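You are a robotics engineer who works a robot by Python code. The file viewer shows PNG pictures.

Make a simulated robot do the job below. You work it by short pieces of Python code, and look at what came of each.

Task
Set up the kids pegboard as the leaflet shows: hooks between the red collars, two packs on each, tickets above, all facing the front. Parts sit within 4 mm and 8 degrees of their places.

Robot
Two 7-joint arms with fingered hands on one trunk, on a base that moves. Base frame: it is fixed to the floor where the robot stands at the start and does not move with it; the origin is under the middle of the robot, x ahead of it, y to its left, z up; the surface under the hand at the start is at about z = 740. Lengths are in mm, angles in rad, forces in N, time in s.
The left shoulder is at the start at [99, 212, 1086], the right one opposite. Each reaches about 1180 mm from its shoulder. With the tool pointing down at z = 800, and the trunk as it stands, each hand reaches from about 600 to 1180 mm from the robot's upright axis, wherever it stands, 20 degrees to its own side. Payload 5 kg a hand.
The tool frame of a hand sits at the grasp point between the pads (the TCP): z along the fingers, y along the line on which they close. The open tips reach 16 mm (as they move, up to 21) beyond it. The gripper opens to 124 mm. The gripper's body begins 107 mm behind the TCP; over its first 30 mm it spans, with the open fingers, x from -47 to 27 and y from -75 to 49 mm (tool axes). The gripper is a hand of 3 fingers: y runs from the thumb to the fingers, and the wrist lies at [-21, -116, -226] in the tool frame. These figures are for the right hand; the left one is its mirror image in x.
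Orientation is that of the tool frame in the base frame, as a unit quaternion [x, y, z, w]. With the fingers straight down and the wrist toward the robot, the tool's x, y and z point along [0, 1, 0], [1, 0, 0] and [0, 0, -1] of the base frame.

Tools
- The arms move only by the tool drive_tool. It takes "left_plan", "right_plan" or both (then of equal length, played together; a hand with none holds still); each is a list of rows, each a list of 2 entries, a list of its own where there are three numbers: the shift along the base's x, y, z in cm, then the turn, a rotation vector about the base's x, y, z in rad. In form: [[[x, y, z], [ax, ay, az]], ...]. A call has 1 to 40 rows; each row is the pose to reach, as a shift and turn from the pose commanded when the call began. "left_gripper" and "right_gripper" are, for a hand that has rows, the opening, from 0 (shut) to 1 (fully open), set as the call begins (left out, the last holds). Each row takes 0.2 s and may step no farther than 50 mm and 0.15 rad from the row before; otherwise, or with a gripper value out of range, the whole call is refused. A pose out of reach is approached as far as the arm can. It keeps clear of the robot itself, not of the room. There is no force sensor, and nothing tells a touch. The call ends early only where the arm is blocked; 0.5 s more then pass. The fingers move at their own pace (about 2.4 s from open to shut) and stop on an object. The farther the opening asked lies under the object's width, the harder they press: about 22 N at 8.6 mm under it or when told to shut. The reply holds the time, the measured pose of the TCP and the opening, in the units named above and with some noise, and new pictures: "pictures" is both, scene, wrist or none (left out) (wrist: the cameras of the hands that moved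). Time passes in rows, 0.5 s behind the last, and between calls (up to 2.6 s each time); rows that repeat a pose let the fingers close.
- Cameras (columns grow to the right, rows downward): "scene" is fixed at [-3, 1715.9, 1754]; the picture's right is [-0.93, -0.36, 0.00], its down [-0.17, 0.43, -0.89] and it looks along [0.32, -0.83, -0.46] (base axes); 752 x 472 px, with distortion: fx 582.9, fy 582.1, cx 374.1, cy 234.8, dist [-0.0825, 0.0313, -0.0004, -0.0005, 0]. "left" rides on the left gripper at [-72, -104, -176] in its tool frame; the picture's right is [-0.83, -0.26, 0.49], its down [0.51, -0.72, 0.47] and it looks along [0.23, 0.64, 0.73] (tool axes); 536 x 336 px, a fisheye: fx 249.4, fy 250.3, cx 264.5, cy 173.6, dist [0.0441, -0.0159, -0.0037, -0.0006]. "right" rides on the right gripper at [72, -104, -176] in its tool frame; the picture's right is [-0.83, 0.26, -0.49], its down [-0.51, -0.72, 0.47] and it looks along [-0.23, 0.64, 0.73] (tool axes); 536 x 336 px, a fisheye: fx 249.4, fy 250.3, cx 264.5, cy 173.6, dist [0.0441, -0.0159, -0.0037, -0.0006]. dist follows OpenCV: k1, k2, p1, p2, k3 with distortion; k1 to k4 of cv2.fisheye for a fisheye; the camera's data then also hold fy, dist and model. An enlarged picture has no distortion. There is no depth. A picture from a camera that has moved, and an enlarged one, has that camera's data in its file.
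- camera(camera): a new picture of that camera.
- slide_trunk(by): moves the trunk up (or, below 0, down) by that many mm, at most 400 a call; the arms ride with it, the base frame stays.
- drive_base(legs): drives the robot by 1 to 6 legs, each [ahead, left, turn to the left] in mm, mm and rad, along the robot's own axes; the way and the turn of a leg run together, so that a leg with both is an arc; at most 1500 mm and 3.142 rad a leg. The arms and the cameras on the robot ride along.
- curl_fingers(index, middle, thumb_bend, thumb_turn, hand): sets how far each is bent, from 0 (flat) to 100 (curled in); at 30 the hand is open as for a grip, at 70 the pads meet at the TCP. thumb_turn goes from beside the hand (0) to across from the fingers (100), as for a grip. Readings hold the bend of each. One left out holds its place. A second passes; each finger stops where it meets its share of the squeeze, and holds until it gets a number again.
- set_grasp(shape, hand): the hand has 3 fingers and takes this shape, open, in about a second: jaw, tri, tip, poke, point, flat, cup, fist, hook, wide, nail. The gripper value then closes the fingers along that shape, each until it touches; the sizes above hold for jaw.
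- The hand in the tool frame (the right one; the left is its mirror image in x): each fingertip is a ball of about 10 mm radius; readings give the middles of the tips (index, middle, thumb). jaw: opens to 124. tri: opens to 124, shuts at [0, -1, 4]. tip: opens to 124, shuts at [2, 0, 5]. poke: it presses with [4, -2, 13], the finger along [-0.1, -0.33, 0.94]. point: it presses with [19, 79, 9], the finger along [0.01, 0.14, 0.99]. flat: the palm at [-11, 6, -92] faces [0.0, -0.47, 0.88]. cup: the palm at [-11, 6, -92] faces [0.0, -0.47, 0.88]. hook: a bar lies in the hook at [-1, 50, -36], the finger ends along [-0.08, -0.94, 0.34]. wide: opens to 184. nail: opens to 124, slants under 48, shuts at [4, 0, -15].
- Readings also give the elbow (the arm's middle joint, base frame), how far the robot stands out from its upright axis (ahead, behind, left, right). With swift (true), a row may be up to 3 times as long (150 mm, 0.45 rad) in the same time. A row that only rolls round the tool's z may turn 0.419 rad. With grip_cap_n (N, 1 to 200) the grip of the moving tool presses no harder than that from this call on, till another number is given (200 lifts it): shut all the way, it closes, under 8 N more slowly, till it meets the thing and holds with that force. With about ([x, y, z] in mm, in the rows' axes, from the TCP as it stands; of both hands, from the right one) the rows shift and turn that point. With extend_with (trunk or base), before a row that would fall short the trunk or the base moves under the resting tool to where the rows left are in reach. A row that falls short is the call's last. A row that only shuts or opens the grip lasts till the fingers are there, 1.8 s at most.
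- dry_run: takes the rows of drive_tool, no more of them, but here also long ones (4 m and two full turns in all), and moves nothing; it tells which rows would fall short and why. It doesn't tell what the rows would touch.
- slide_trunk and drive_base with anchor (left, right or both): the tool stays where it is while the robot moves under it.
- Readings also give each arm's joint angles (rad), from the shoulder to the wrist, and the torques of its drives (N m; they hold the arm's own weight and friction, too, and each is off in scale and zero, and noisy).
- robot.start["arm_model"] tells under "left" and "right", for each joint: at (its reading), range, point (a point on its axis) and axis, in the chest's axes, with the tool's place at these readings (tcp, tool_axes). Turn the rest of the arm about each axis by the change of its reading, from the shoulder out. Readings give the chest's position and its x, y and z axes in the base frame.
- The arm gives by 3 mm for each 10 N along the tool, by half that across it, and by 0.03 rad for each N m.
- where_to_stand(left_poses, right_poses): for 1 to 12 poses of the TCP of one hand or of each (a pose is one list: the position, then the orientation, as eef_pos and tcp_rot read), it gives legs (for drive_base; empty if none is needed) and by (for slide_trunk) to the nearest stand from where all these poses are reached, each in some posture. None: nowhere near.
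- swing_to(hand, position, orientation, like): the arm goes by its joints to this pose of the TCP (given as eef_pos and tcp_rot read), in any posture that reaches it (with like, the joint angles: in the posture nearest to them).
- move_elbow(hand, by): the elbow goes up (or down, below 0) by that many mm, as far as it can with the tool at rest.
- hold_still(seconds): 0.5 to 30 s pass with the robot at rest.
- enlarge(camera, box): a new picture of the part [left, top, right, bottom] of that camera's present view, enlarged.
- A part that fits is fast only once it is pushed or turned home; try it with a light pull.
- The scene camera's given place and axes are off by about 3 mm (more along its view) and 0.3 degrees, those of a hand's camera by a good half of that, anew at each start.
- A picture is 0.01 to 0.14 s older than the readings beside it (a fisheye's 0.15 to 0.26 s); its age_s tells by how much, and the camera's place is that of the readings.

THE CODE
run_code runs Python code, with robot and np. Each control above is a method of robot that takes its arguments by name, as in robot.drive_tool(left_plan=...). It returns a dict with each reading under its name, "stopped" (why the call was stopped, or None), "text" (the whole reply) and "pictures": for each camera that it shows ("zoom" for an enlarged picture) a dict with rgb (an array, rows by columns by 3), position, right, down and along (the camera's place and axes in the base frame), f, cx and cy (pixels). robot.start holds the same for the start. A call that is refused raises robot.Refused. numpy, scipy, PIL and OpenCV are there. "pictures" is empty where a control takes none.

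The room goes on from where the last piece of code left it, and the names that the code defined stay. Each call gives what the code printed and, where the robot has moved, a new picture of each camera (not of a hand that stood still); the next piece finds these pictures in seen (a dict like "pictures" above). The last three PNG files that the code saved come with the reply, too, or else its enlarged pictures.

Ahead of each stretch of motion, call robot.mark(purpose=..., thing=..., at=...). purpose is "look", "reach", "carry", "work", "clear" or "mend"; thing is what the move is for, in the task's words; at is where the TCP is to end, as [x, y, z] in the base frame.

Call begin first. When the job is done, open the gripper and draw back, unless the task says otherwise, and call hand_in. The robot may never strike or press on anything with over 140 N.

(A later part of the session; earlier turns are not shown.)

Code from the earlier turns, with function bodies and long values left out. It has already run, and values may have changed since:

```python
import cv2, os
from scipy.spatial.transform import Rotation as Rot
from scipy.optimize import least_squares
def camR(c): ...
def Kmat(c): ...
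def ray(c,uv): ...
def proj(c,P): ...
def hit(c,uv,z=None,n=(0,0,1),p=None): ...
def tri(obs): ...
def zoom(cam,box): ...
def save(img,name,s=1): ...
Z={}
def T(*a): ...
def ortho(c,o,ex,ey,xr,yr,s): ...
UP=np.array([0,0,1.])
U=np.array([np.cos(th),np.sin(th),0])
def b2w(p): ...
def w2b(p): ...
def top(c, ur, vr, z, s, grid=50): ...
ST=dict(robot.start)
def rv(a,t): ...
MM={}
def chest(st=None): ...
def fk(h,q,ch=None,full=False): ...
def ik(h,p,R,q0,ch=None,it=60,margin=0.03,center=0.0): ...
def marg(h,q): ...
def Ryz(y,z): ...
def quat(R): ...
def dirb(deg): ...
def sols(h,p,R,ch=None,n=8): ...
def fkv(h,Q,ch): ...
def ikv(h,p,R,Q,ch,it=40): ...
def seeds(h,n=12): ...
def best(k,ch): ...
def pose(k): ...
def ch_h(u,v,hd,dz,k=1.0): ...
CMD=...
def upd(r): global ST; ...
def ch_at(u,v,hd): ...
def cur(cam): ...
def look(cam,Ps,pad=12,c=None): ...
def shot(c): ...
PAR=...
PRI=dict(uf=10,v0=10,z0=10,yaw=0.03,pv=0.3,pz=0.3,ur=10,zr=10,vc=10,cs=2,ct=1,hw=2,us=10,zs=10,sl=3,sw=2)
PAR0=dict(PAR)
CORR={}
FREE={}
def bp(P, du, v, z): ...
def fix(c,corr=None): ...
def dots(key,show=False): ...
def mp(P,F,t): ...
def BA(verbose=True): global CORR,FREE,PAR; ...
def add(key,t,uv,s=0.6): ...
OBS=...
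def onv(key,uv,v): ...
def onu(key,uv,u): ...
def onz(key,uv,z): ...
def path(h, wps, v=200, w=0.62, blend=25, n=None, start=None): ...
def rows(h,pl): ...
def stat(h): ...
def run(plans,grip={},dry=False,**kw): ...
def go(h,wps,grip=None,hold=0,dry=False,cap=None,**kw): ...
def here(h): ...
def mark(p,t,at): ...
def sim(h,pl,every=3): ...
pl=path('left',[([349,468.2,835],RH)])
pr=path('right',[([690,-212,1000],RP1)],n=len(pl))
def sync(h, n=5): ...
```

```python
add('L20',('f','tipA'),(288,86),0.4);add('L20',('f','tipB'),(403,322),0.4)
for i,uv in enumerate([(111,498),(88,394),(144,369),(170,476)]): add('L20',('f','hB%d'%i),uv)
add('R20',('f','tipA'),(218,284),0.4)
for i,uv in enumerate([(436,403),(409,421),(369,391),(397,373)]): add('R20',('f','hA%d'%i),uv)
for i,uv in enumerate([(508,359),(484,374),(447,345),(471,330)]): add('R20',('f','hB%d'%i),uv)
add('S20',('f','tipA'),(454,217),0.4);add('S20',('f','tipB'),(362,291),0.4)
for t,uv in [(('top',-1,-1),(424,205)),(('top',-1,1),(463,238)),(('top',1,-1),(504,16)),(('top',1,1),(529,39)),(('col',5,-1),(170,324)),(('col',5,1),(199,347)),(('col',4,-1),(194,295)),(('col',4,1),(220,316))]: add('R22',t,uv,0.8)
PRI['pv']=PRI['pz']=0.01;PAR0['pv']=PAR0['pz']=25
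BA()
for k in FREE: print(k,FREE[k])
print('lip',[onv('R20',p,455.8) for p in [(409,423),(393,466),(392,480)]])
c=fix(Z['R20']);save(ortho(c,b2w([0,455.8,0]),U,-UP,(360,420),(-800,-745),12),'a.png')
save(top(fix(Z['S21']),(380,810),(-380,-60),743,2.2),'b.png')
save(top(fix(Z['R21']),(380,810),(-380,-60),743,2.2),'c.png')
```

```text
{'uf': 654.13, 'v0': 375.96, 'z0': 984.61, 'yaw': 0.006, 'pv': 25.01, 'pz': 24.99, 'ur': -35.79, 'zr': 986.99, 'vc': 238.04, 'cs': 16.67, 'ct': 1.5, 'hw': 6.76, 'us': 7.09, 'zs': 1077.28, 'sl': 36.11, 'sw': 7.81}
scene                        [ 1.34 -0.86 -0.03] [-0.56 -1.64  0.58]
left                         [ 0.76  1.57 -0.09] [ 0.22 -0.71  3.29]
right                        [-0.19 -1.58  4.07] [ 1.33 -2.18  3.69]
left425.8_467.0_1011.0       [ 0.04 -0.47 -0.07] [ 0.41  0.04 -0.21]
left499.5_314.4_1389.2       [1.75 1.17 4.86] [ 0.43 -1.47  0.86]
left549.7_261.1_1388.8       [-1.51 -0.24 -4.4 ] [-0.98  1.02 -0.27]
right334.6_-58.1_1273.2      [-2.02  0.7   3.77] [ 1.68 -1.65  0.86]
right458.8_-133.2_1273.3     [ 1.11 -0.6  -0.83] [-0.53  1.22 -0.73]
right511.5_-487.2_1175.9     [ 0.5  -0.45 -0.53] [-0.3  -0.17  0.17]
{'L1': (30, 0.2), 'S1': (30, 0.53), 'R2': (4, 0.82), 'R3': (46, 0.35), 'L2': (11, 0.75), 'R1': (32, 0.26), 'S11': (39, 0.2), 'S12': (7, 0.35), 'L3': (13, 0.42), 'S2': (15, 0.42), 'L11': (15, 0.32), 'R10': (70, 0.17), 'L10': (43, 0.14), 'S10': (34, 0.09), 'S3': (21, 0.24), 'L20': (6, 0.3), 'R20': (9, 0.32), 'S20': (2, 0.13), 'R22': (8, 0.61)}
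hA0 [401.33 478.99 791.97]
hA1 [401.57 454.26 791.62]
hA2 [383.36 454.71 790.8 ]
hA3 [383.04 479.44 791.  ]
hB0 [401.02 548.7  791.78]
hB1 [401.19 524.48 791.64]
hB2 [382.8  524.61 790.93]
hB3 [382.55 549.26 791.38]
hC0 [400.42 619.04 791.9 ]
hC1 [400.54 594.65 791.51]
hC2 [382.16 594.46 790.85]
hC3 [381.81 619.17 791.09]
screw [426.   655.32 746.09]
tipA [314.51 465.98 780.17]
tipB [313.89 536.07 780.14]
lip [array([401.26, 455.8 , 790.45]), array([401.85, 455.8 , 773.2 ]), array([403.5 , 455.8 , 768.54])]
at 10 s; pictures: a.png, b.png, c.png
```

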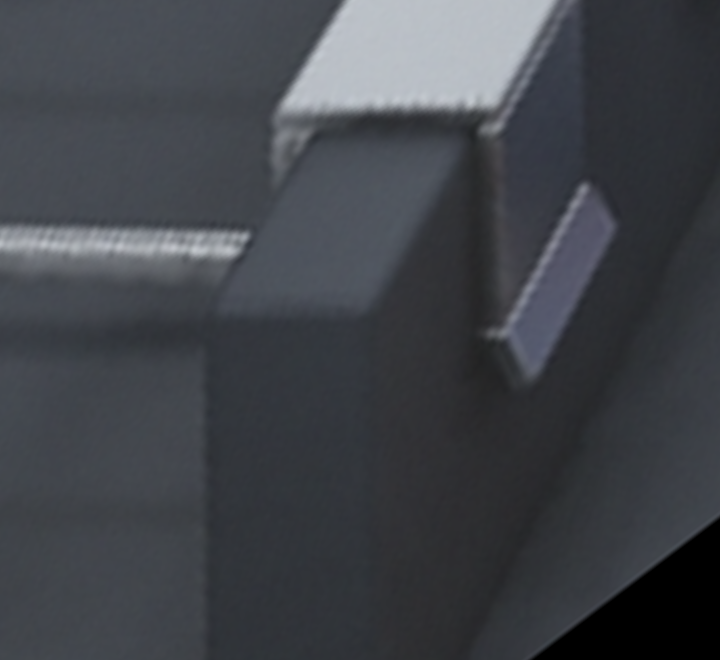

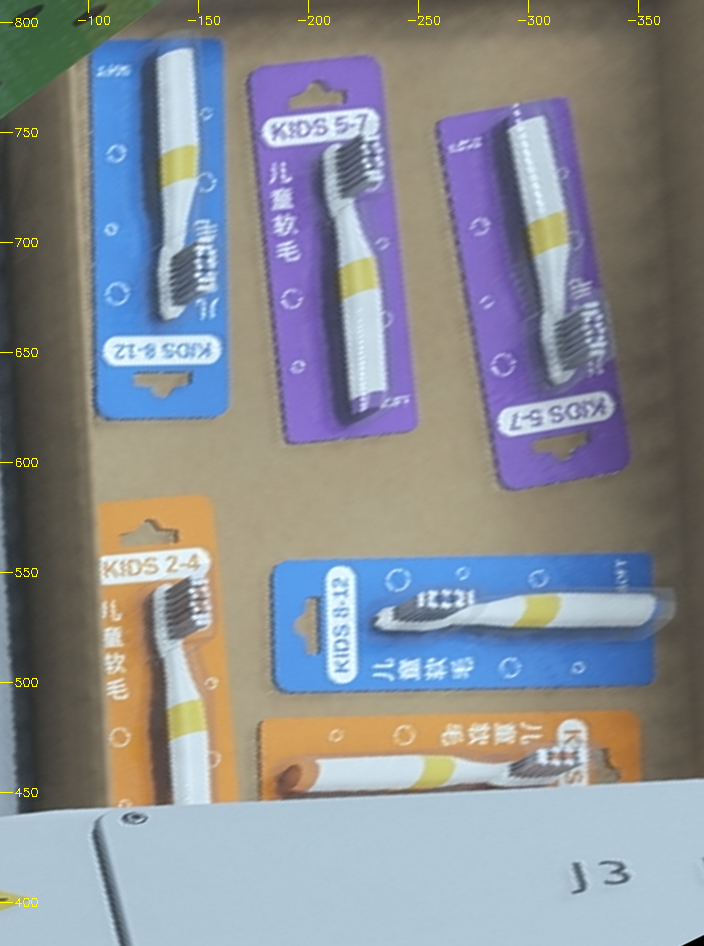

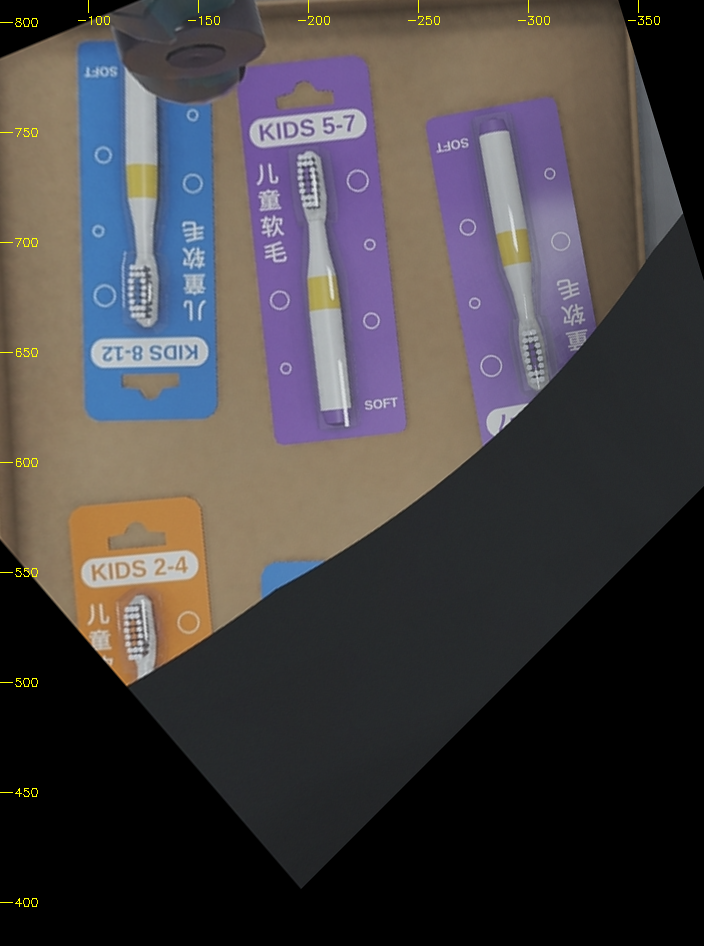

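```python
LOOSE={shot(Z['L10']),shot(Z['R10'])}
import inspect
def BA(verbose=True):
    global PAR,CORR,FREE
    pk=list(PAR);fk_=sorted({o[1][1] for o in OBS if o[1][0]=='f'})
    for f in fk_:
        if f not in FREE: FREE[f]=w2b(tri([(fix(Z[o[0]]),o[2]) for o in OBS if o[1]==('f',f)])[0])
    ck=['scene','left','right']+sorted({shot(Z[o[0]]) for o in OBS}-{'scene'})
    sig=np.array([[0.004]*3+[2.5,2.5,4] if k=='scene' else [0.0025]*3+[1.5,1.5,2] if k in('left','right') else [0.006]*3+[3]*3 if k in LOOSE else [0.002]*3+[0.7]*3 for k in ck])
    x0=np.r_[[PAR[k] for k in pk],np.ravel([CORR.get(k,np.zeros(6)) for k in ck]),np.ravel([FREE[f] for f in fk_])]
    grp={}
    for o in OBS: grp.setdefault(o[0],[]).append(o)
    pre={k:(np.atleast_2d(ray(Z[k],[o[2] for o in g]))@camR(Z[k]).T,camR(Z[k]),np.array([o[3] for o in g])) for k,g in grp.items()}
    def un(x):
        P=dict(zip(pk,x));C=x[len(pk):len(pk)+6*len(ck)].reshape(-1,6);F=dict(zip(fk_,x[len(pk)+6*len(ck):].reshape(-1,3)));return P,C,F
    def res(x,parts=False):
        P,C,F=un(x);cd=dict(zip(ck,C));out=[];cache={}
        for k,g in grp.items():
            c=Z[k];d=cd[c['cam']]+(cd[shot(c)] if c['cam']!='scene' else 0);dc,R,sg=pre[k]
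            dw=dc@(Rot.from_rotvec(d[:3]).as_matrix()@R);pos=c['position']+R.T@d[3:]
            X=b2w([cache[o[1]] if o[1] in cache else cache.setdefault(o[1],mp(P,F,o[1])) for o in g])-pos
            e=X-dw*(X*dw).sum(1)[:,None];out.append(e if parts else (e/sg[:,None]).ravel())
        if parts: return out
        return np.concatenate(out+[(C/sig).ravel(),np.array([(P[k]-PAR0[k])/PRI[k] for k in pk])])
    s=least_squares(res,x0,loss='soft_l1',f_scale=2,x_scale='jac',max_nfev=15)
    P,C,F=un(s.x);PAR=P;CORR.update(dict(zip(ck,C)));FREE.update(F)
    if verbose:
        print({k:round(float(v),4 if k=='yaw' else 2) for k,v in P.items()})
        for k,c in zip(ck,C): print('%-28s'%k,c[:3]*1000,c[3:])
        print({k:round(float(np.sqrt((e**2).sum(1).mean())),2) for k,e in zip(grp,res(s.x,True))})
# pack corners seen by both the scene and the right camera
def fromtop(key,px,ur=(380,810),vr=(-380,-60),z=743,s=2.2): return proj(fix(Z[key]),b2w([ur[1]-px[1]/s,vr[1]-px[0]/s,z]))
for n,a,b in [('cP1',(291,299),(279,300)),('cB1',(117,294),(104,296)),('cB1b',(116,153),(103,155)),('cP2',(503,363),(491,365)),('cP2b',(480,226),(468,227)),('cP1b',(298,367),(286,368))]:
    add('S21',('f',n),fromtop('S21',a));add('R21',('f',n),fromtop('R21',b))
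BA()
for k in FREE: print(k,FREE[k])
for h in MM:
    p,R=fk(h,ST[h+'_joint angles']);print(h,w2b(p),w2b(ST[h+'_eef_pos']),w2b(Rot.from_matrix(R@CMD[h][1].T).as_rotvec())*1000)
```

```text
{'uf': 655.1, 'v0': 375.85, 'z0': 984.67, 'yaw': 0.0068, 'pv': 25.0, 'pz': 25.0, 'ur': -35.92, 'zr': 987.06, 'vc': 237.98, 'cs': 16.68, 'ct': 1.5, 'hw': 6.76, 'us': 7.0, 'zs': 1077.34, 'sl': 36.14, 'sw': 7.82}
scene                        [ 1.32 -0.11  0.25] [ 0.23 -1.99  1.4 ]
left                         [-0.87  0.59 -1.68] [-0.52 -0.15  2.91]
right                        [ 0.49 -1.59  2.32] [ 1.11 -1.5   3.08]
left425.8_467.0_1011.0       [-0.37 -0.57 -0.01] [ 0.26 -0.15 -0.02]
left499.5_314.4_1389.2       [5.15 2.59 6.47] [ 1.54 -3.71  1.99]
left549.7_261.1_1388.8       [-0.72  0.67 -1.81] [-0.48  0.3   0.21]
right334.6_-58.1_1273.2      [-2.83  2.89  7.02] [ 3.33 -3.41  3.08]
right458.8_-133.2_1273.3     [ 0.12 -0.92  1.07] [0.22 0.14 0.29]
right511.5_-487.2_1175.9     [ 0.5  -0.39 -0.36] [-0.15 -0.27 -0.14]
{'L1': 0.18, 'S1': 0.53, 'R2': 0.92, 'R3': 0.35, 'L2': 0.72, 'R1': 0.25, 'S11': 0.19, 'S12': 0.33, 'L3': 0.39, 'S2': 0.41, 'L11': 0.27, 'R10': 0.13, 'L10': 0.1, 'S10': 0.09, 'S3': 0.24, 'L20': 0.26, 'R20': 0.32, 'S20': 0.12, 'R22': 0.52, 'S21': 0.1, 'R21': 0.1}
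hA0 [402.17 478.67 792.05]
hA1 [402.4  453.94 791.71]
hA2 [384.2  454.38 790.9 ]
hA3 [383.87 479.11 791.1 ]
hB0 [401.87 548.37 791.87]
hB1 [402.03 524.14 791.72]
hB2 [383.63 524.28 791.02]
hB3 [383.39 548.93 791.47]
hC0 [401.16 618.71 791.95]
hC1 [401.29 594.32 791.57]
hC2 [382.92 594.12 790.9 ]
hC3 [382.55 618.83 791.14]
screw [426.71 655.01 746.14]
tipA [315.25 465.68 780.32]
tipB [314.65 535.78 780.23]
cB1 [ 675.24 -109.48  745.21]
cB1b [ 739.13 -109.06  745.15]
cP1 [ 673.27 -188.64  745.06]
cP1b [ 642.44 -191.79  745.08]
cP2 [ 643.88 -284.48  745.25]
cP2b [ 706.26 -274.21  745.13]
left [350.83 465.58 834.16] [351.44 465.97 835.6 ] [ 6.11 -3.33  0.6 ]
right [ 691.91 -214.59  999.17] [ 690.53 -214.41  998.4 ] [ 0.03  0.03 -4.69]
at 10 s; pictures: none, as the robot has not moved
```

```python
def rebase(h,dp=(0,0,0),dr=(0,0,0)):
    p,R=CMD[h];CMD[h]=(p+b2w(dp),Rot.from_rotvec(b2w(dr)/1000).as_matrix()@R)
rebase('left',(1.6,-2.2,0),(5,-4,0.4));rebase('right',(0.7,-2.0,-1.2),(-0.4,2,-3.9))
RH=Ryz(dirb(-90+0.45),-UP)
mark('reach','hook',[353,466.2,776.5])
r=go('left',[([353,466.2,776.5],RH)],v=120)
r=go('left',[(here('left'),None)],grip=0)
print(ST['left_fingertips'],ST['left_bend'])
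Z['L30']=look('left',[[400,450,792],[305,450,780],[305,490,780]],12)
Z['R30']=look('right',[[400,450,792],[305,450,760],[349,468,820]],8)
Z['S30']=look('scene',[[400,450,792],[305,450,760],[349,468,820]],6)
```

```text
left t 10.6 cmd [353.  466.2 776.5] err [ 0.15 -0.36  0.9 ] rot [ 0.    0.   -2.35] open 40.8 q [ 0.95  1.18 -0.97  1.91  1.74 -1.04 -1.23] elb [  -1.  788. 1121.]
left t 12.9 cmd [353.  466.2 776.5] err [0.04 0.03 0.7 ] rot [ 0.    0.   -0.37] open 0.0 q [ 0.95  1.18 -0.97  1.91  1.74 -1.04 -1.22] elb [  -1.  788. 1121.]
[[-11.1, 2.2, 4.0], [14.1, 2.7, 2.0], [0.9, -7.3, 0.8]] [71.0, 72.0, 69.0, 100.0]
at 13 s; pictures: scene, left, 091_zoom.png, 093_zoom.png, 095_zoom.png
```

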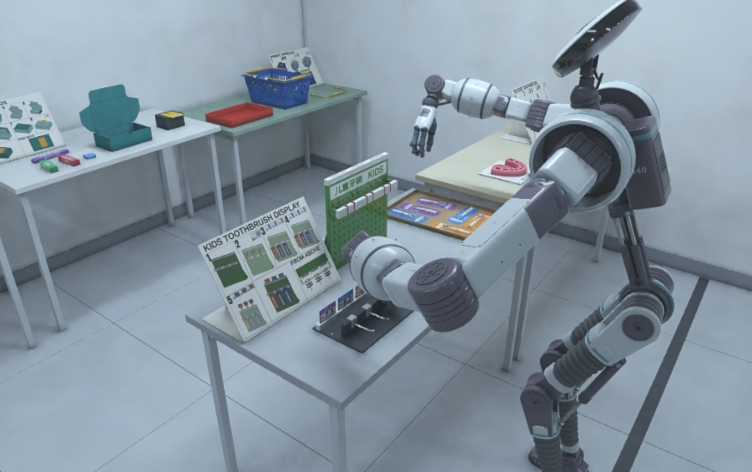

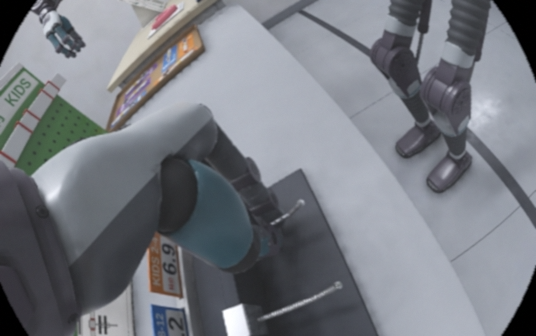

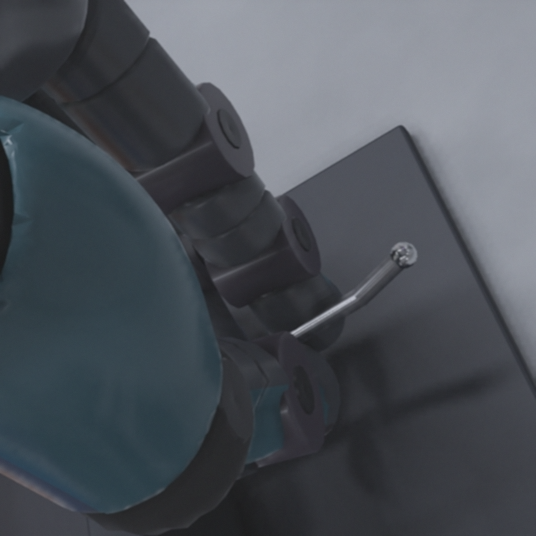

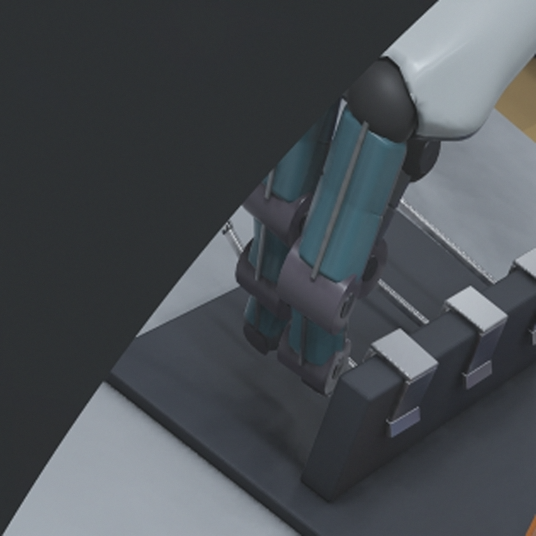

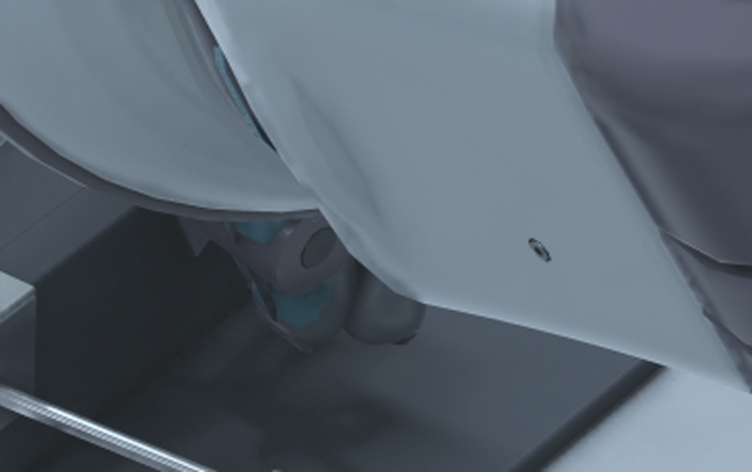

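```python
def TF(*a):
    P,e=tri([(fix(Z[a[i]]),a[i+1]) for i in range(0,len(a),2)]); return w2b(P),e
print('tip',TF('L30',(404,254),'R30',(227,229)))
print('bend on v',onv('L30',(358,299),465.8),'rod',onv('L30',(295,334),466))
for k,pts in [('R30',['hA0','hA1','hA2','hA3','tipA']),('L30',['tipA'])]:
    print(k,proj(fix(Z[k]),b2w([FREE[p] for p in pts])))
def tool2b(h,p):
    return w2b(CMD[h][0]+np.array(p,float)@CMD[h][1].T)
tips=tool2b('left',ST['left_fingertips']);print(tips)
def overlay(key,name,pts=(),lines=(),balls=(),s=2,crop=None):
    c=fix(Z[key]);im=cv2.resize(c['rgb'],None,fx=s,fy=s,interpolation=cv2.INTER_CUBIC)
    f=lambda p:tuple(int(round(t*16)) for t in (proj(c,b2w(p))+0.5)*s-0.5)
    for p in pts: cv2.circle(im,f(p),32,(255,255,0),-1,cv2.LINE_AA,4)
    for l in lines:
        for a,b in zip(l[:-1],l[1:]): cv2.line(im,f(a),f(b),(255,255,0),1,cv2.LINE_AA,4)
    for p,r in balls:
        d=b2w(p)-c['position'];d/=np.linalg.norm(d);a=np.cross(d,UP);a/=np.linalg.norm(a);b=np.cross(d,a)
        l=[w2b(b2w(p)+r*(a*np.cos(t)+b*np.sin(t))) for t in np.linspace(0,2*np.pi,25)]
        for a,b in zip(l[:-1],l[1:]): cv2.line(im,f(a),f(b),(255,0,255),1,cv2.LINE_AA,4)
    if crop: im=im[crop[1]*s:crop[3]*s,crop[0]*s:crop[2]*s]
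    save(im,name)
rod=[[384,466.6,773.8],[329.5,465.9,774.5],[315.2,465.7,780.3]]
Z['L31']=look('left',[[380,460,775],[315,460,780],[350,490,790],[350,440,790]],4)
Z['R31']=look('right',[[400,450,792],[335,450,760],[349,468,800]],2)
for k,n in [('L31','a.png'),('R31','b.png'),('S30','c.png')]:
    overlay(k,n,lines=[rod,[FREE['hA%d'%i] for i in (0,1,2,3,0)]],balls=[(t,10) for t in tips])
```

```text
tip (array([315.15, 467.68, 785.74]), array([1.4, 1.4]))
bend on v [329.26 465.8  776.12] rod [345.86 466.   776.14]
R30 [[435.26 361.63]
 [407.57 379.82]
 [366.8  348.49]
 [395.08 331.08]
 [216.54 242.34]]
L30 [405.66 261.29]
[[341.92 463.91 772.5 ]
 [367.12 463.61 774.5 ]
 [353.84 473.51 775.7 ]]
at 13 s; pictures: a.png, b.png, c.png
```

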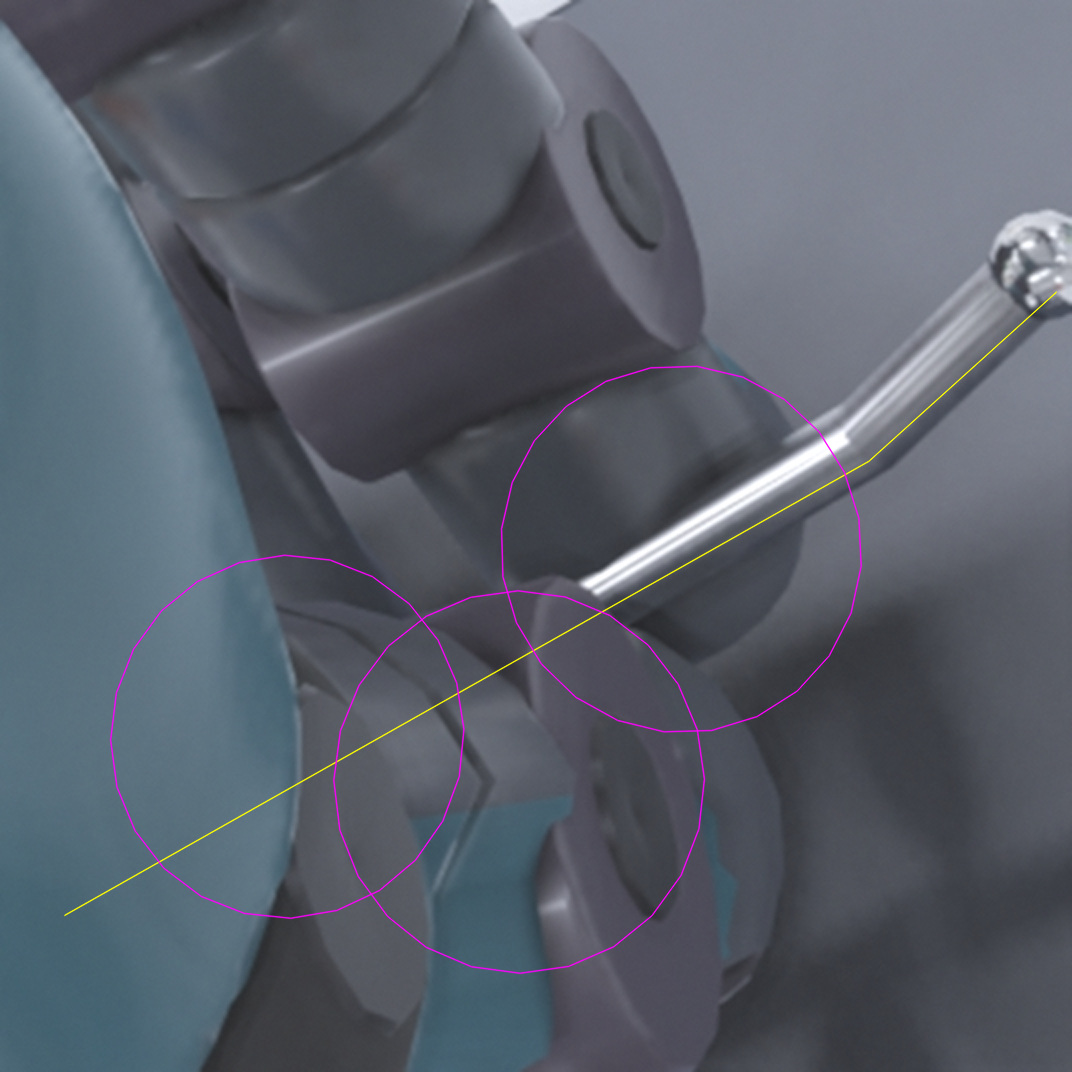

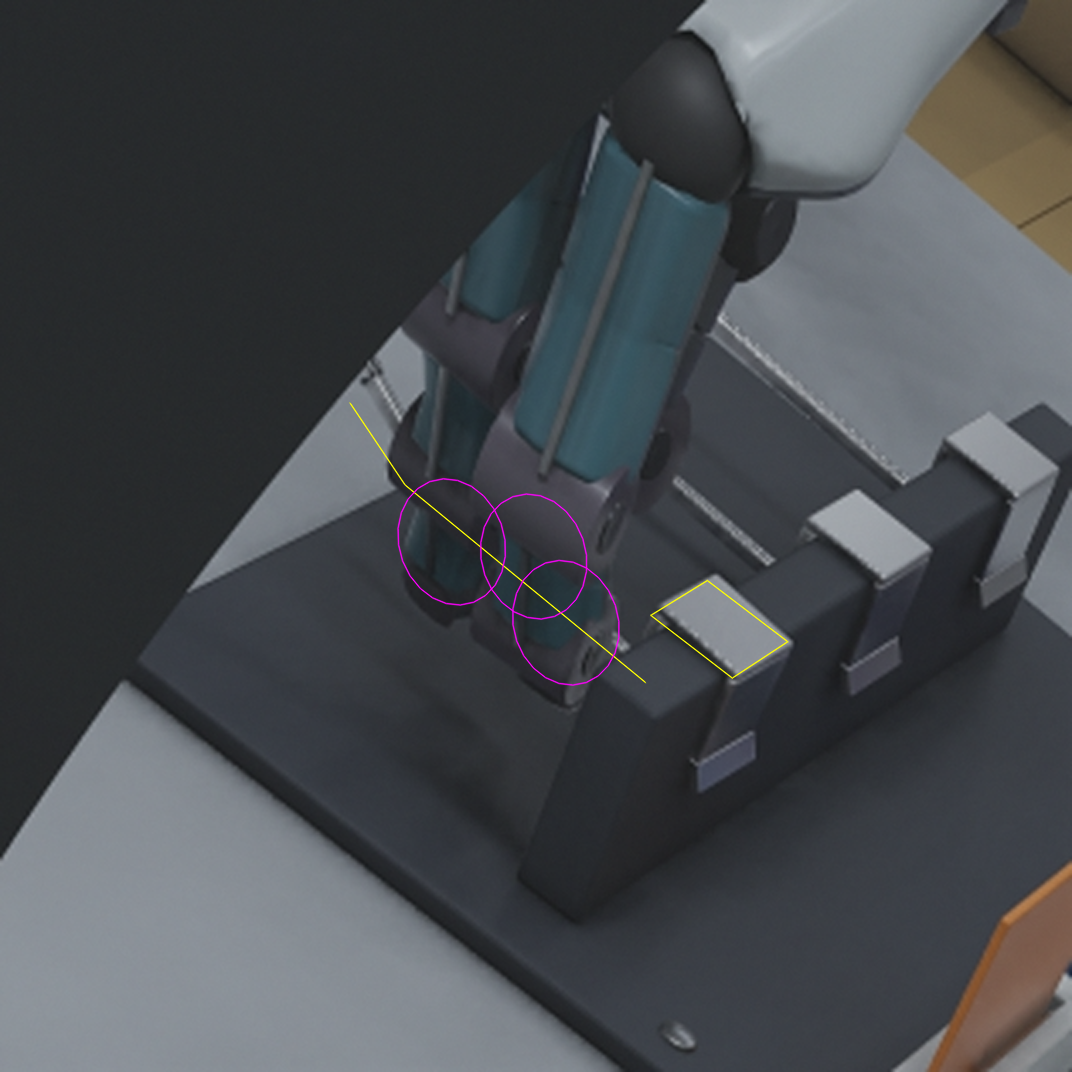

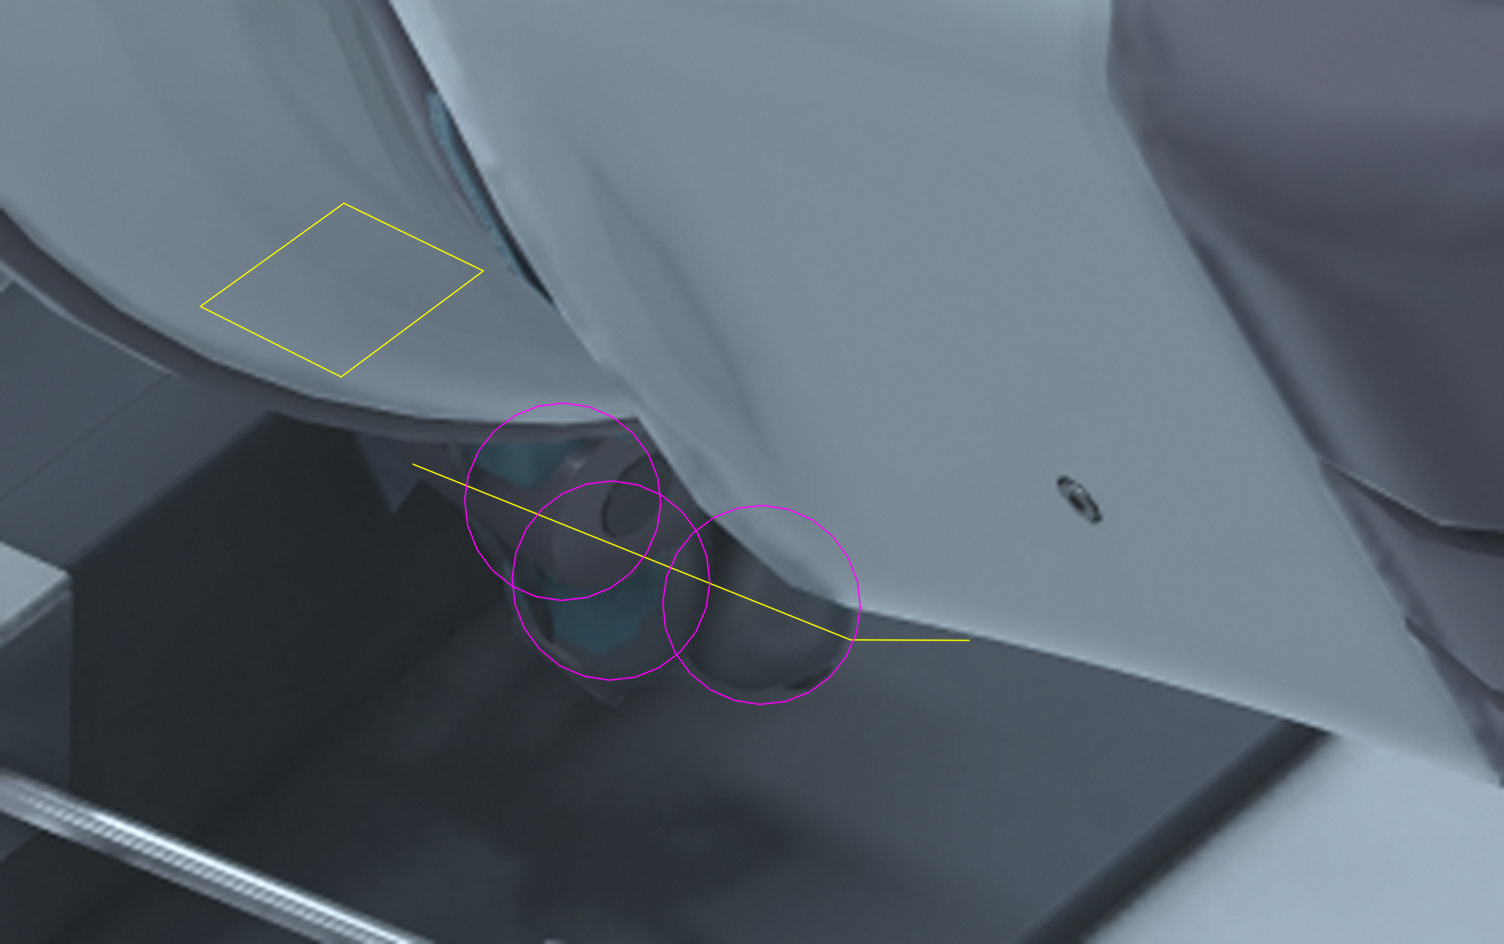

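```python
mark('carry','hook',[588,338,972])
r=go('left',[(here('left')+[0,0,14],None)],v=40)
print(ST['left_fingertips'],ST['left_bend'])
Z['L32']=look('left',[[380,460,789],[305,460,800],[350,490,804],[350,440,804]],4)
Z['R32']=look('right',[[400,450,806],[335,450,774],[349,468,814],[400,450,770]],2)
Z['S32']=look('scene',[[400,450,792],[305,450,760],[349,468,820]],6)
```

```text
left t 14.0 cmd [353.  466.2 790.5] err [-0.3   0.45 -1.  ] rot [ 1.98  0.29 -0.37] open 0.0 q [ 0.96  1.19 -0.96  1.93  1.75 -1.06 -1.21] elb [  -3.  789. 1124.]
[[-11.4, 1.7, 3.7], [14.1, 2.7, 2.0], [-0.3, -5.6, 1.5]] [71.0, 72.0, 71.0, 100.0]
at 14 s; pictures: scene, left, 103_zoom.png, 105_zoom.png, 107_zoom.png
```

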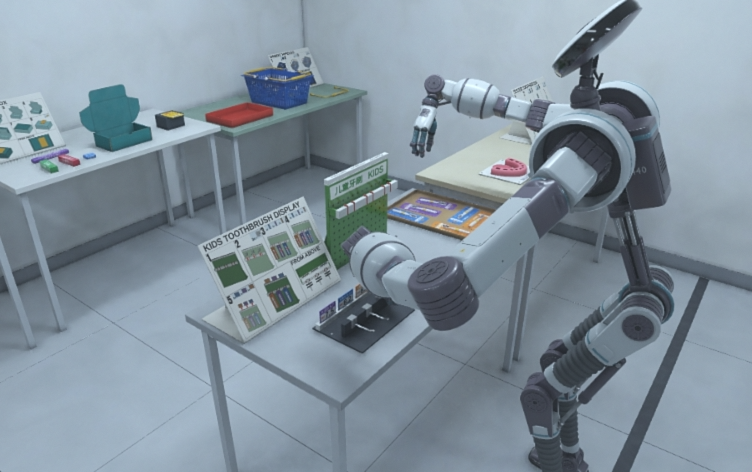

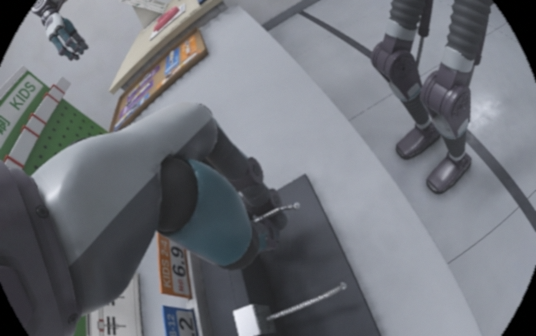

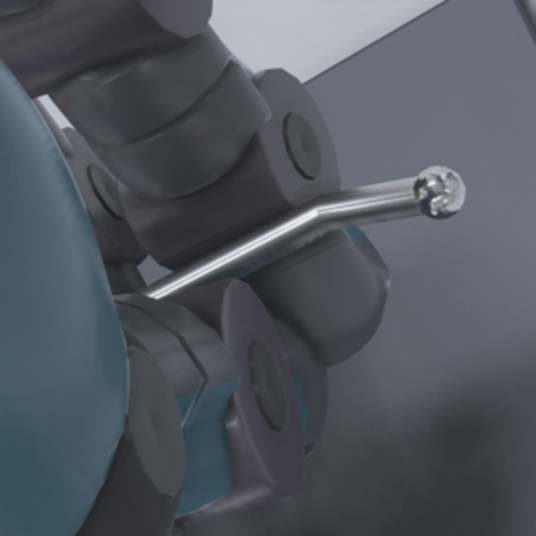

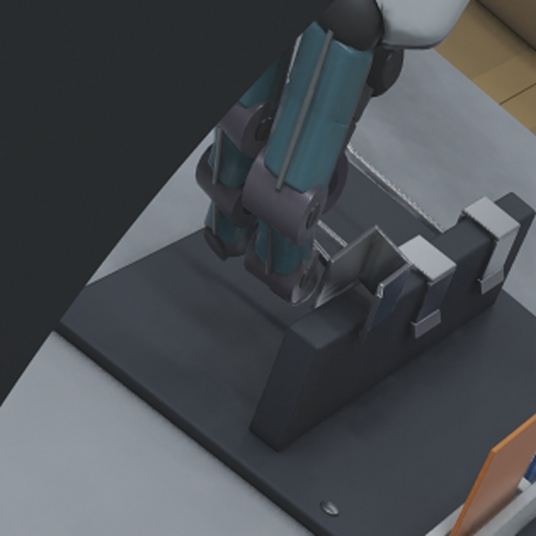

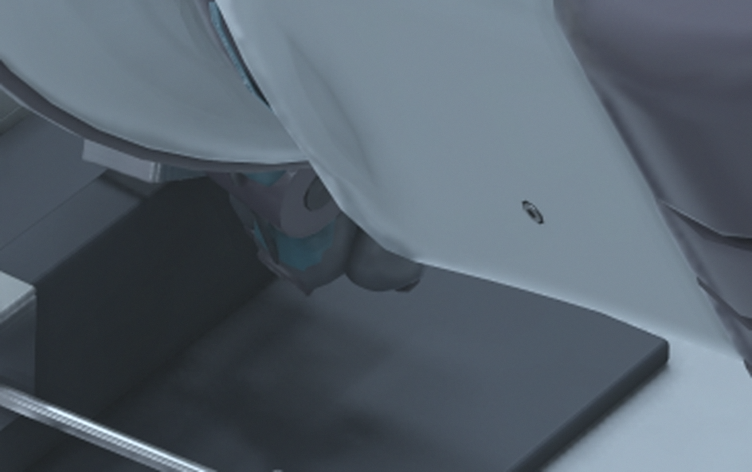

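```python
tips=tool2b('left',ST['left_fingertips']);print(tips)
for k,n in [('L32','a.png'),('R32','b.png')]:
    overlay(k,n,balls=[(t,10) for t in tips])
print('front plate',[onu('R32',p,384.5) for p in [(377,227),(322,268),(315,306)]])
print('back',[onu('R32',p,402.5) for p in [(410,264),(381,287),(368,330)]])
for v in (468,470,472): print(v,onv('L32',(150,295),v),onv('L32',(320,218),v),onv('L32',(439,192),v+5))
Z['L33']=look('left',[[690,-212,1000],[690,-280,1100],[690,-150,1100]],6)
```

```text
[[341.61 464.41 786.8 ]
 [367.12 463.61 788.5 ]
 [352.66 471.8  789.  ]]
front plate [array([384.5 , 491.03, 809.42]), array([384.5 , 448.51, 803.93]), array([384.5 , 456.84, 786.81])]
back [array([402.5 , 485.77, 808.95]), array([402.5 , 462.71, 805.8 ]), array([402.5 , 468.38, 786.97])]
468 [351.58 468.   809.38] [330.74 468.   806.17] [316.96 473.   807.2 ]
470 [350.15 470.   812.51] [329.74 470.   809.37] [316.2  475.   810.55]
472 [348.73 472.   815.65] [328.74 472.   812.57] [315.44 477.   813.9 ]
at 14 s; pictures: a.png, b.png
```

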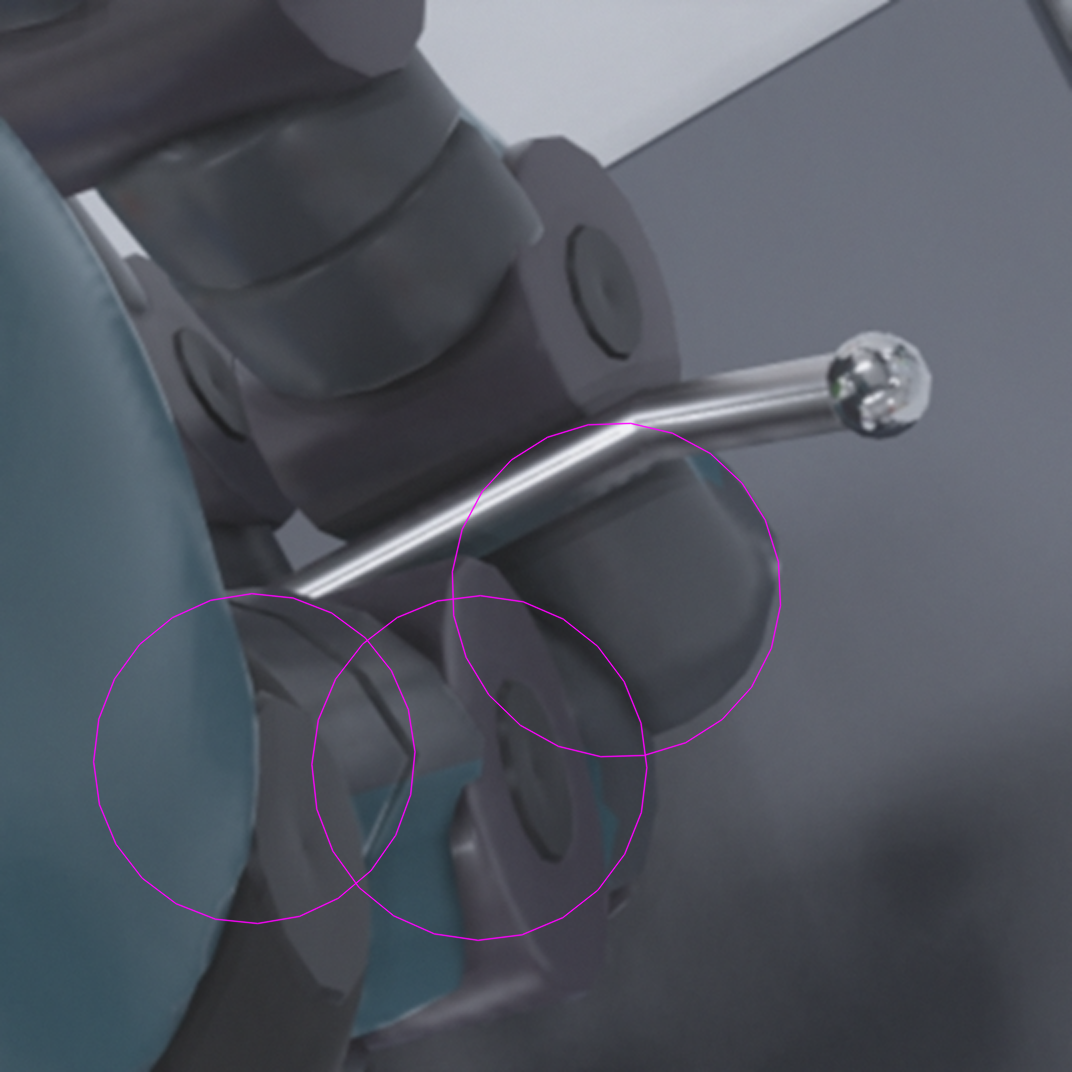

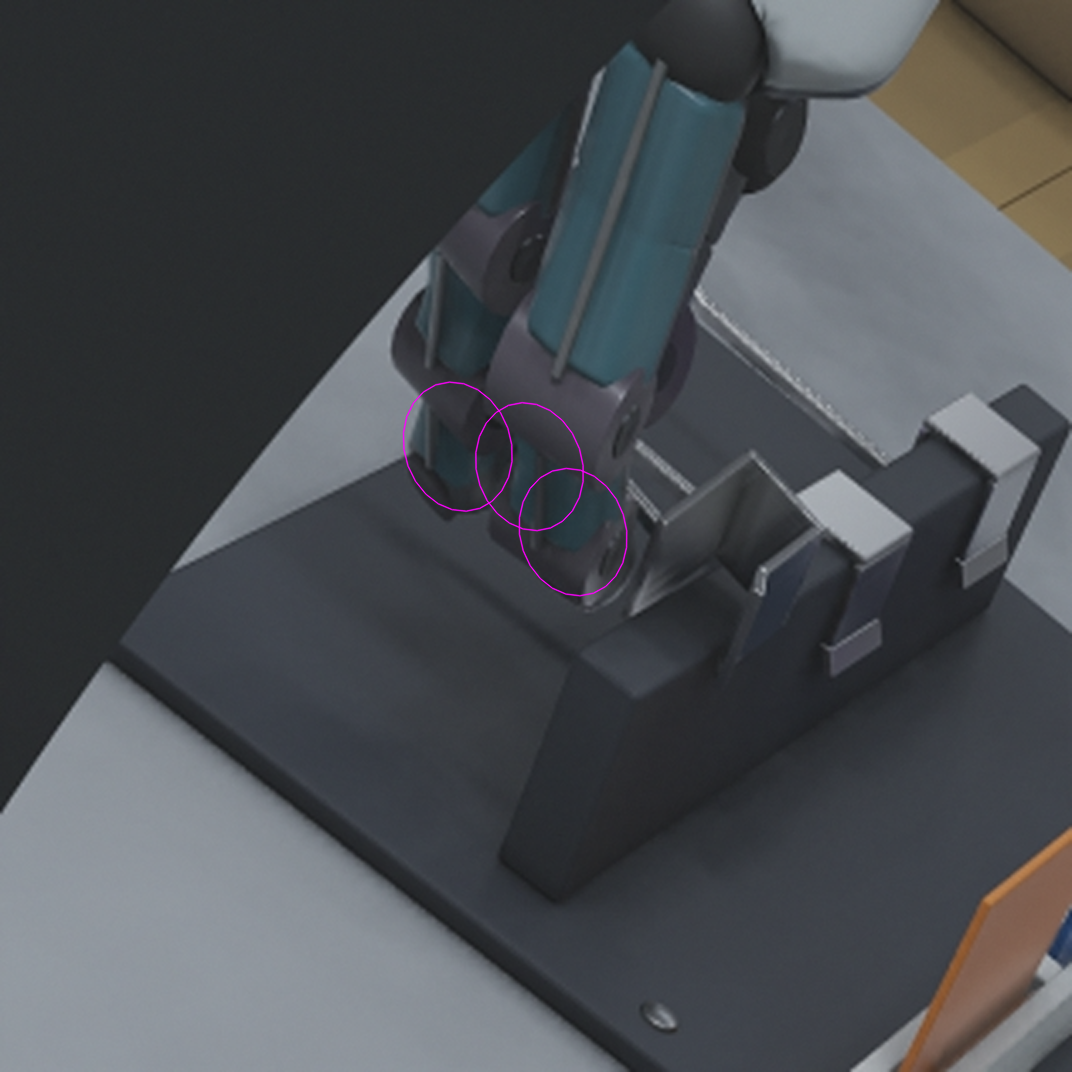

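```python
Z['L34']=look('left',[[380,460,789],[305,460,800],[350,490,804],[350,440,804]],4)
Z['R34']=look('right',[[410,460,790],[380,460,785],[380,490,815],[410,490,815]],3)
Z['S34']=look('scene',[[405,470,792],[380,470,780],[380,490,815]],4)
print(Z['R34']['age_s'],Z['R34']['position'],Z['R32']['position'])
```

```text
0.251 [ 511.8 -487.1 1175.8] [ 511.8 -487.1 1175.8]
at 14 s; pictures: 112_zoom.png, 114_zoom.png, 116_zoom.png
```

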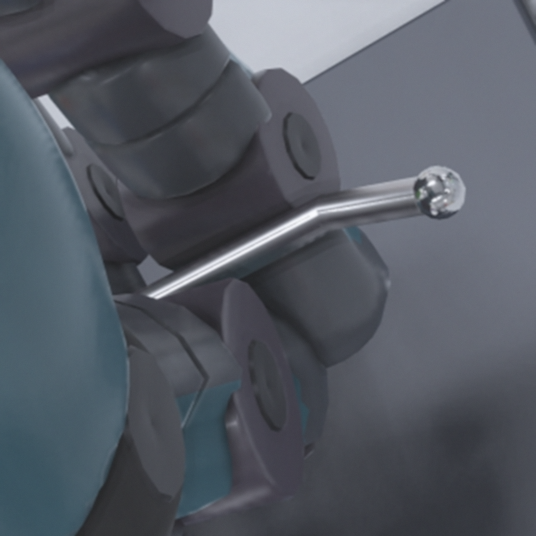

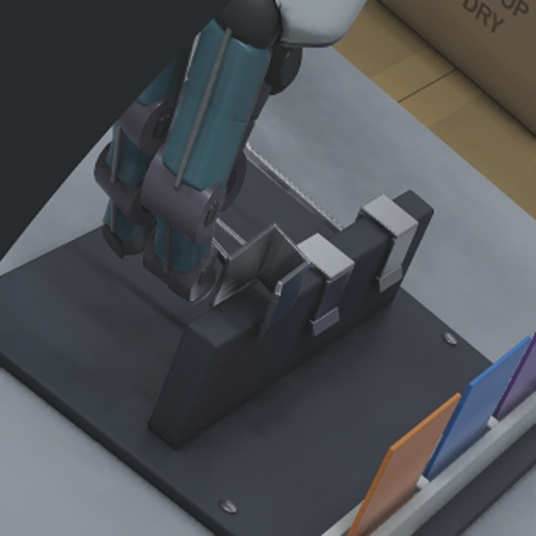

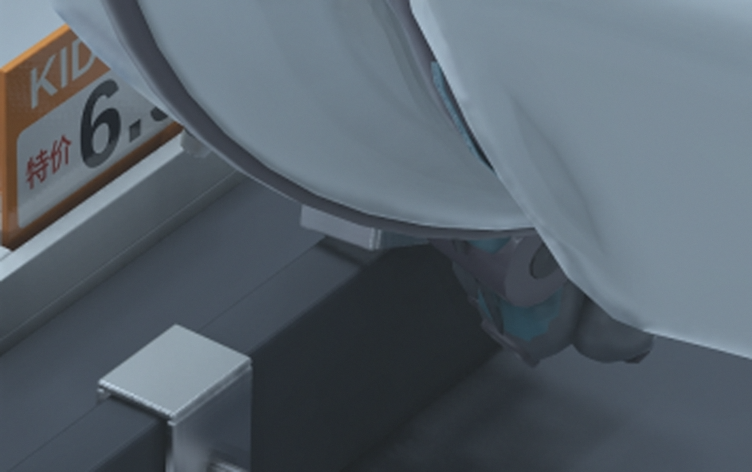

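```python
HM=dict(tfr=(0,-12.3,17.5),tfl=(0,12.3,17.5),tbr=(18.4,-12.3,17.5),tbl=(18.4,12.3,17.5),fbr=(0,-12.3,-11),fbl=(0,12.3,-11),kr=(18.4,-12.3,-1),kl=(18.4,12.3,-1),lr=(21,-12.3,-6),ll=(21,12.3,-6),root=(0,0,0),bend=(-54.5,0,0.5),tip=(-68.8,0,6.5))
HE=[['fbr','tfr','tbr','kr','lr','ll','kl','tbl','tfl','fbl','fbr'],['tfr','tfl'],['tbr','tbl'],['kr','kl'],['root','bend','tip']]
def place(x,p): return x[:3]+Rot.from_rotvec(x[3:]).apply(np.array(p,float))
def fitpose(M,obs,x0,sig=(5,5,5,.3,.3,.3)):
    # obs: (picture, point name or (name,name) for a point on that edge, pixel)
    pre=[(w2b(fix(Z[k])['position']),w2b(ray(fix(Z[k]),uv)),n) for k,n,uv in obs];x0=np.array(x0,float)
    def res(x,parts=False):
        o=[]
        for c,d,n in pre:
            if isinstance(n,tuple):
                a,b=place(x,M[n[0]]),place(x,M[n[1]]);nn=np.cross(b-a,d);o.append([(a-c)@nn/np.linalg.norm(nn)])
            else: X=place(x,M[n])-c;o.append(X-d*(X@d))
        return o if parts else np.r_[np.concatenate(o)/0.5,(x-x0)/sig]
    s=least_squares(res,x0,loss='soft_l1');x=s.x
    sd=np.sqrt(np.diag(np.linalg.inv(s.jac.T@s.jac)))
    print('pos',x[:3],'rot deg',np.degrees(x[3:]),'sd',sd[:3],np.degrees(sd[3:]),'res',np.array([np.linalg.norm(e) for e in res(x,True)]))
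    return x
def showpose(key,name,M,E,x,**kw): overlay(key,name,lines=[[place(x,M[n]) for n in l] for l in E],**kw)
x=fitpose(HM,[('R32','tfr',(377,227)),('R32','tbr',(411,264)),('R32','fbr',(330,262)),('R32','fbl',(315,306)),('L32','bend',(322,218)),('L32','tip',(439,192)),('L32',('root','bend'),(150,295)),('S34','tbl',(301,226)),('S34','tfl',(374,249))],[384,468,800,-1.3,0,0],sig=(10,10,10,1,1,1))
print({k:place(x,HM[k]) for k in HM})
showpose('R32','a.png',HM,HE,x,s=4,crop=(270,180,470,380));showpose('S34','b.png',HM,HE,x)
```

```text
pos [385.85 462.13 799.5 ] rot deg [-74.01   5.67  -0.11] sd [0.4  0.6  0.36] [1.99 1.22 0.58] res [1.29 0.38 0.97 2.74 0.7  0.64 0.84 0.49 0.96]
{'tfr': array([387.82, 475.53, 816.06]), 'tfl': array([386.49, 482.32, 792.45]), 'tbr': array([406.15, 474.48, 814.72]), 'tbl': array([404.82, 481.27, 791.12]), 'fbr': array([385.7 , 448.18, 808.31]), 'fbl': array([384.37, 454.97, 784.7 ]), 'kr': array([404.77, 456.73, 809.7 ]), 'kl': array([403.44, 463.52, 786.09]), 'lr': array([406.98, 451.78, 808.15]), 'll': array([405.65, 458.57, 784.54]), 'root': array([385.85, 462.13, 799.5 ]), 'bend': array([331.62, 465.71, 803.58]), 'tip': array([317.83, 472.28, 806.25])}
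at 14 s; pictures: a.png, b.png
```

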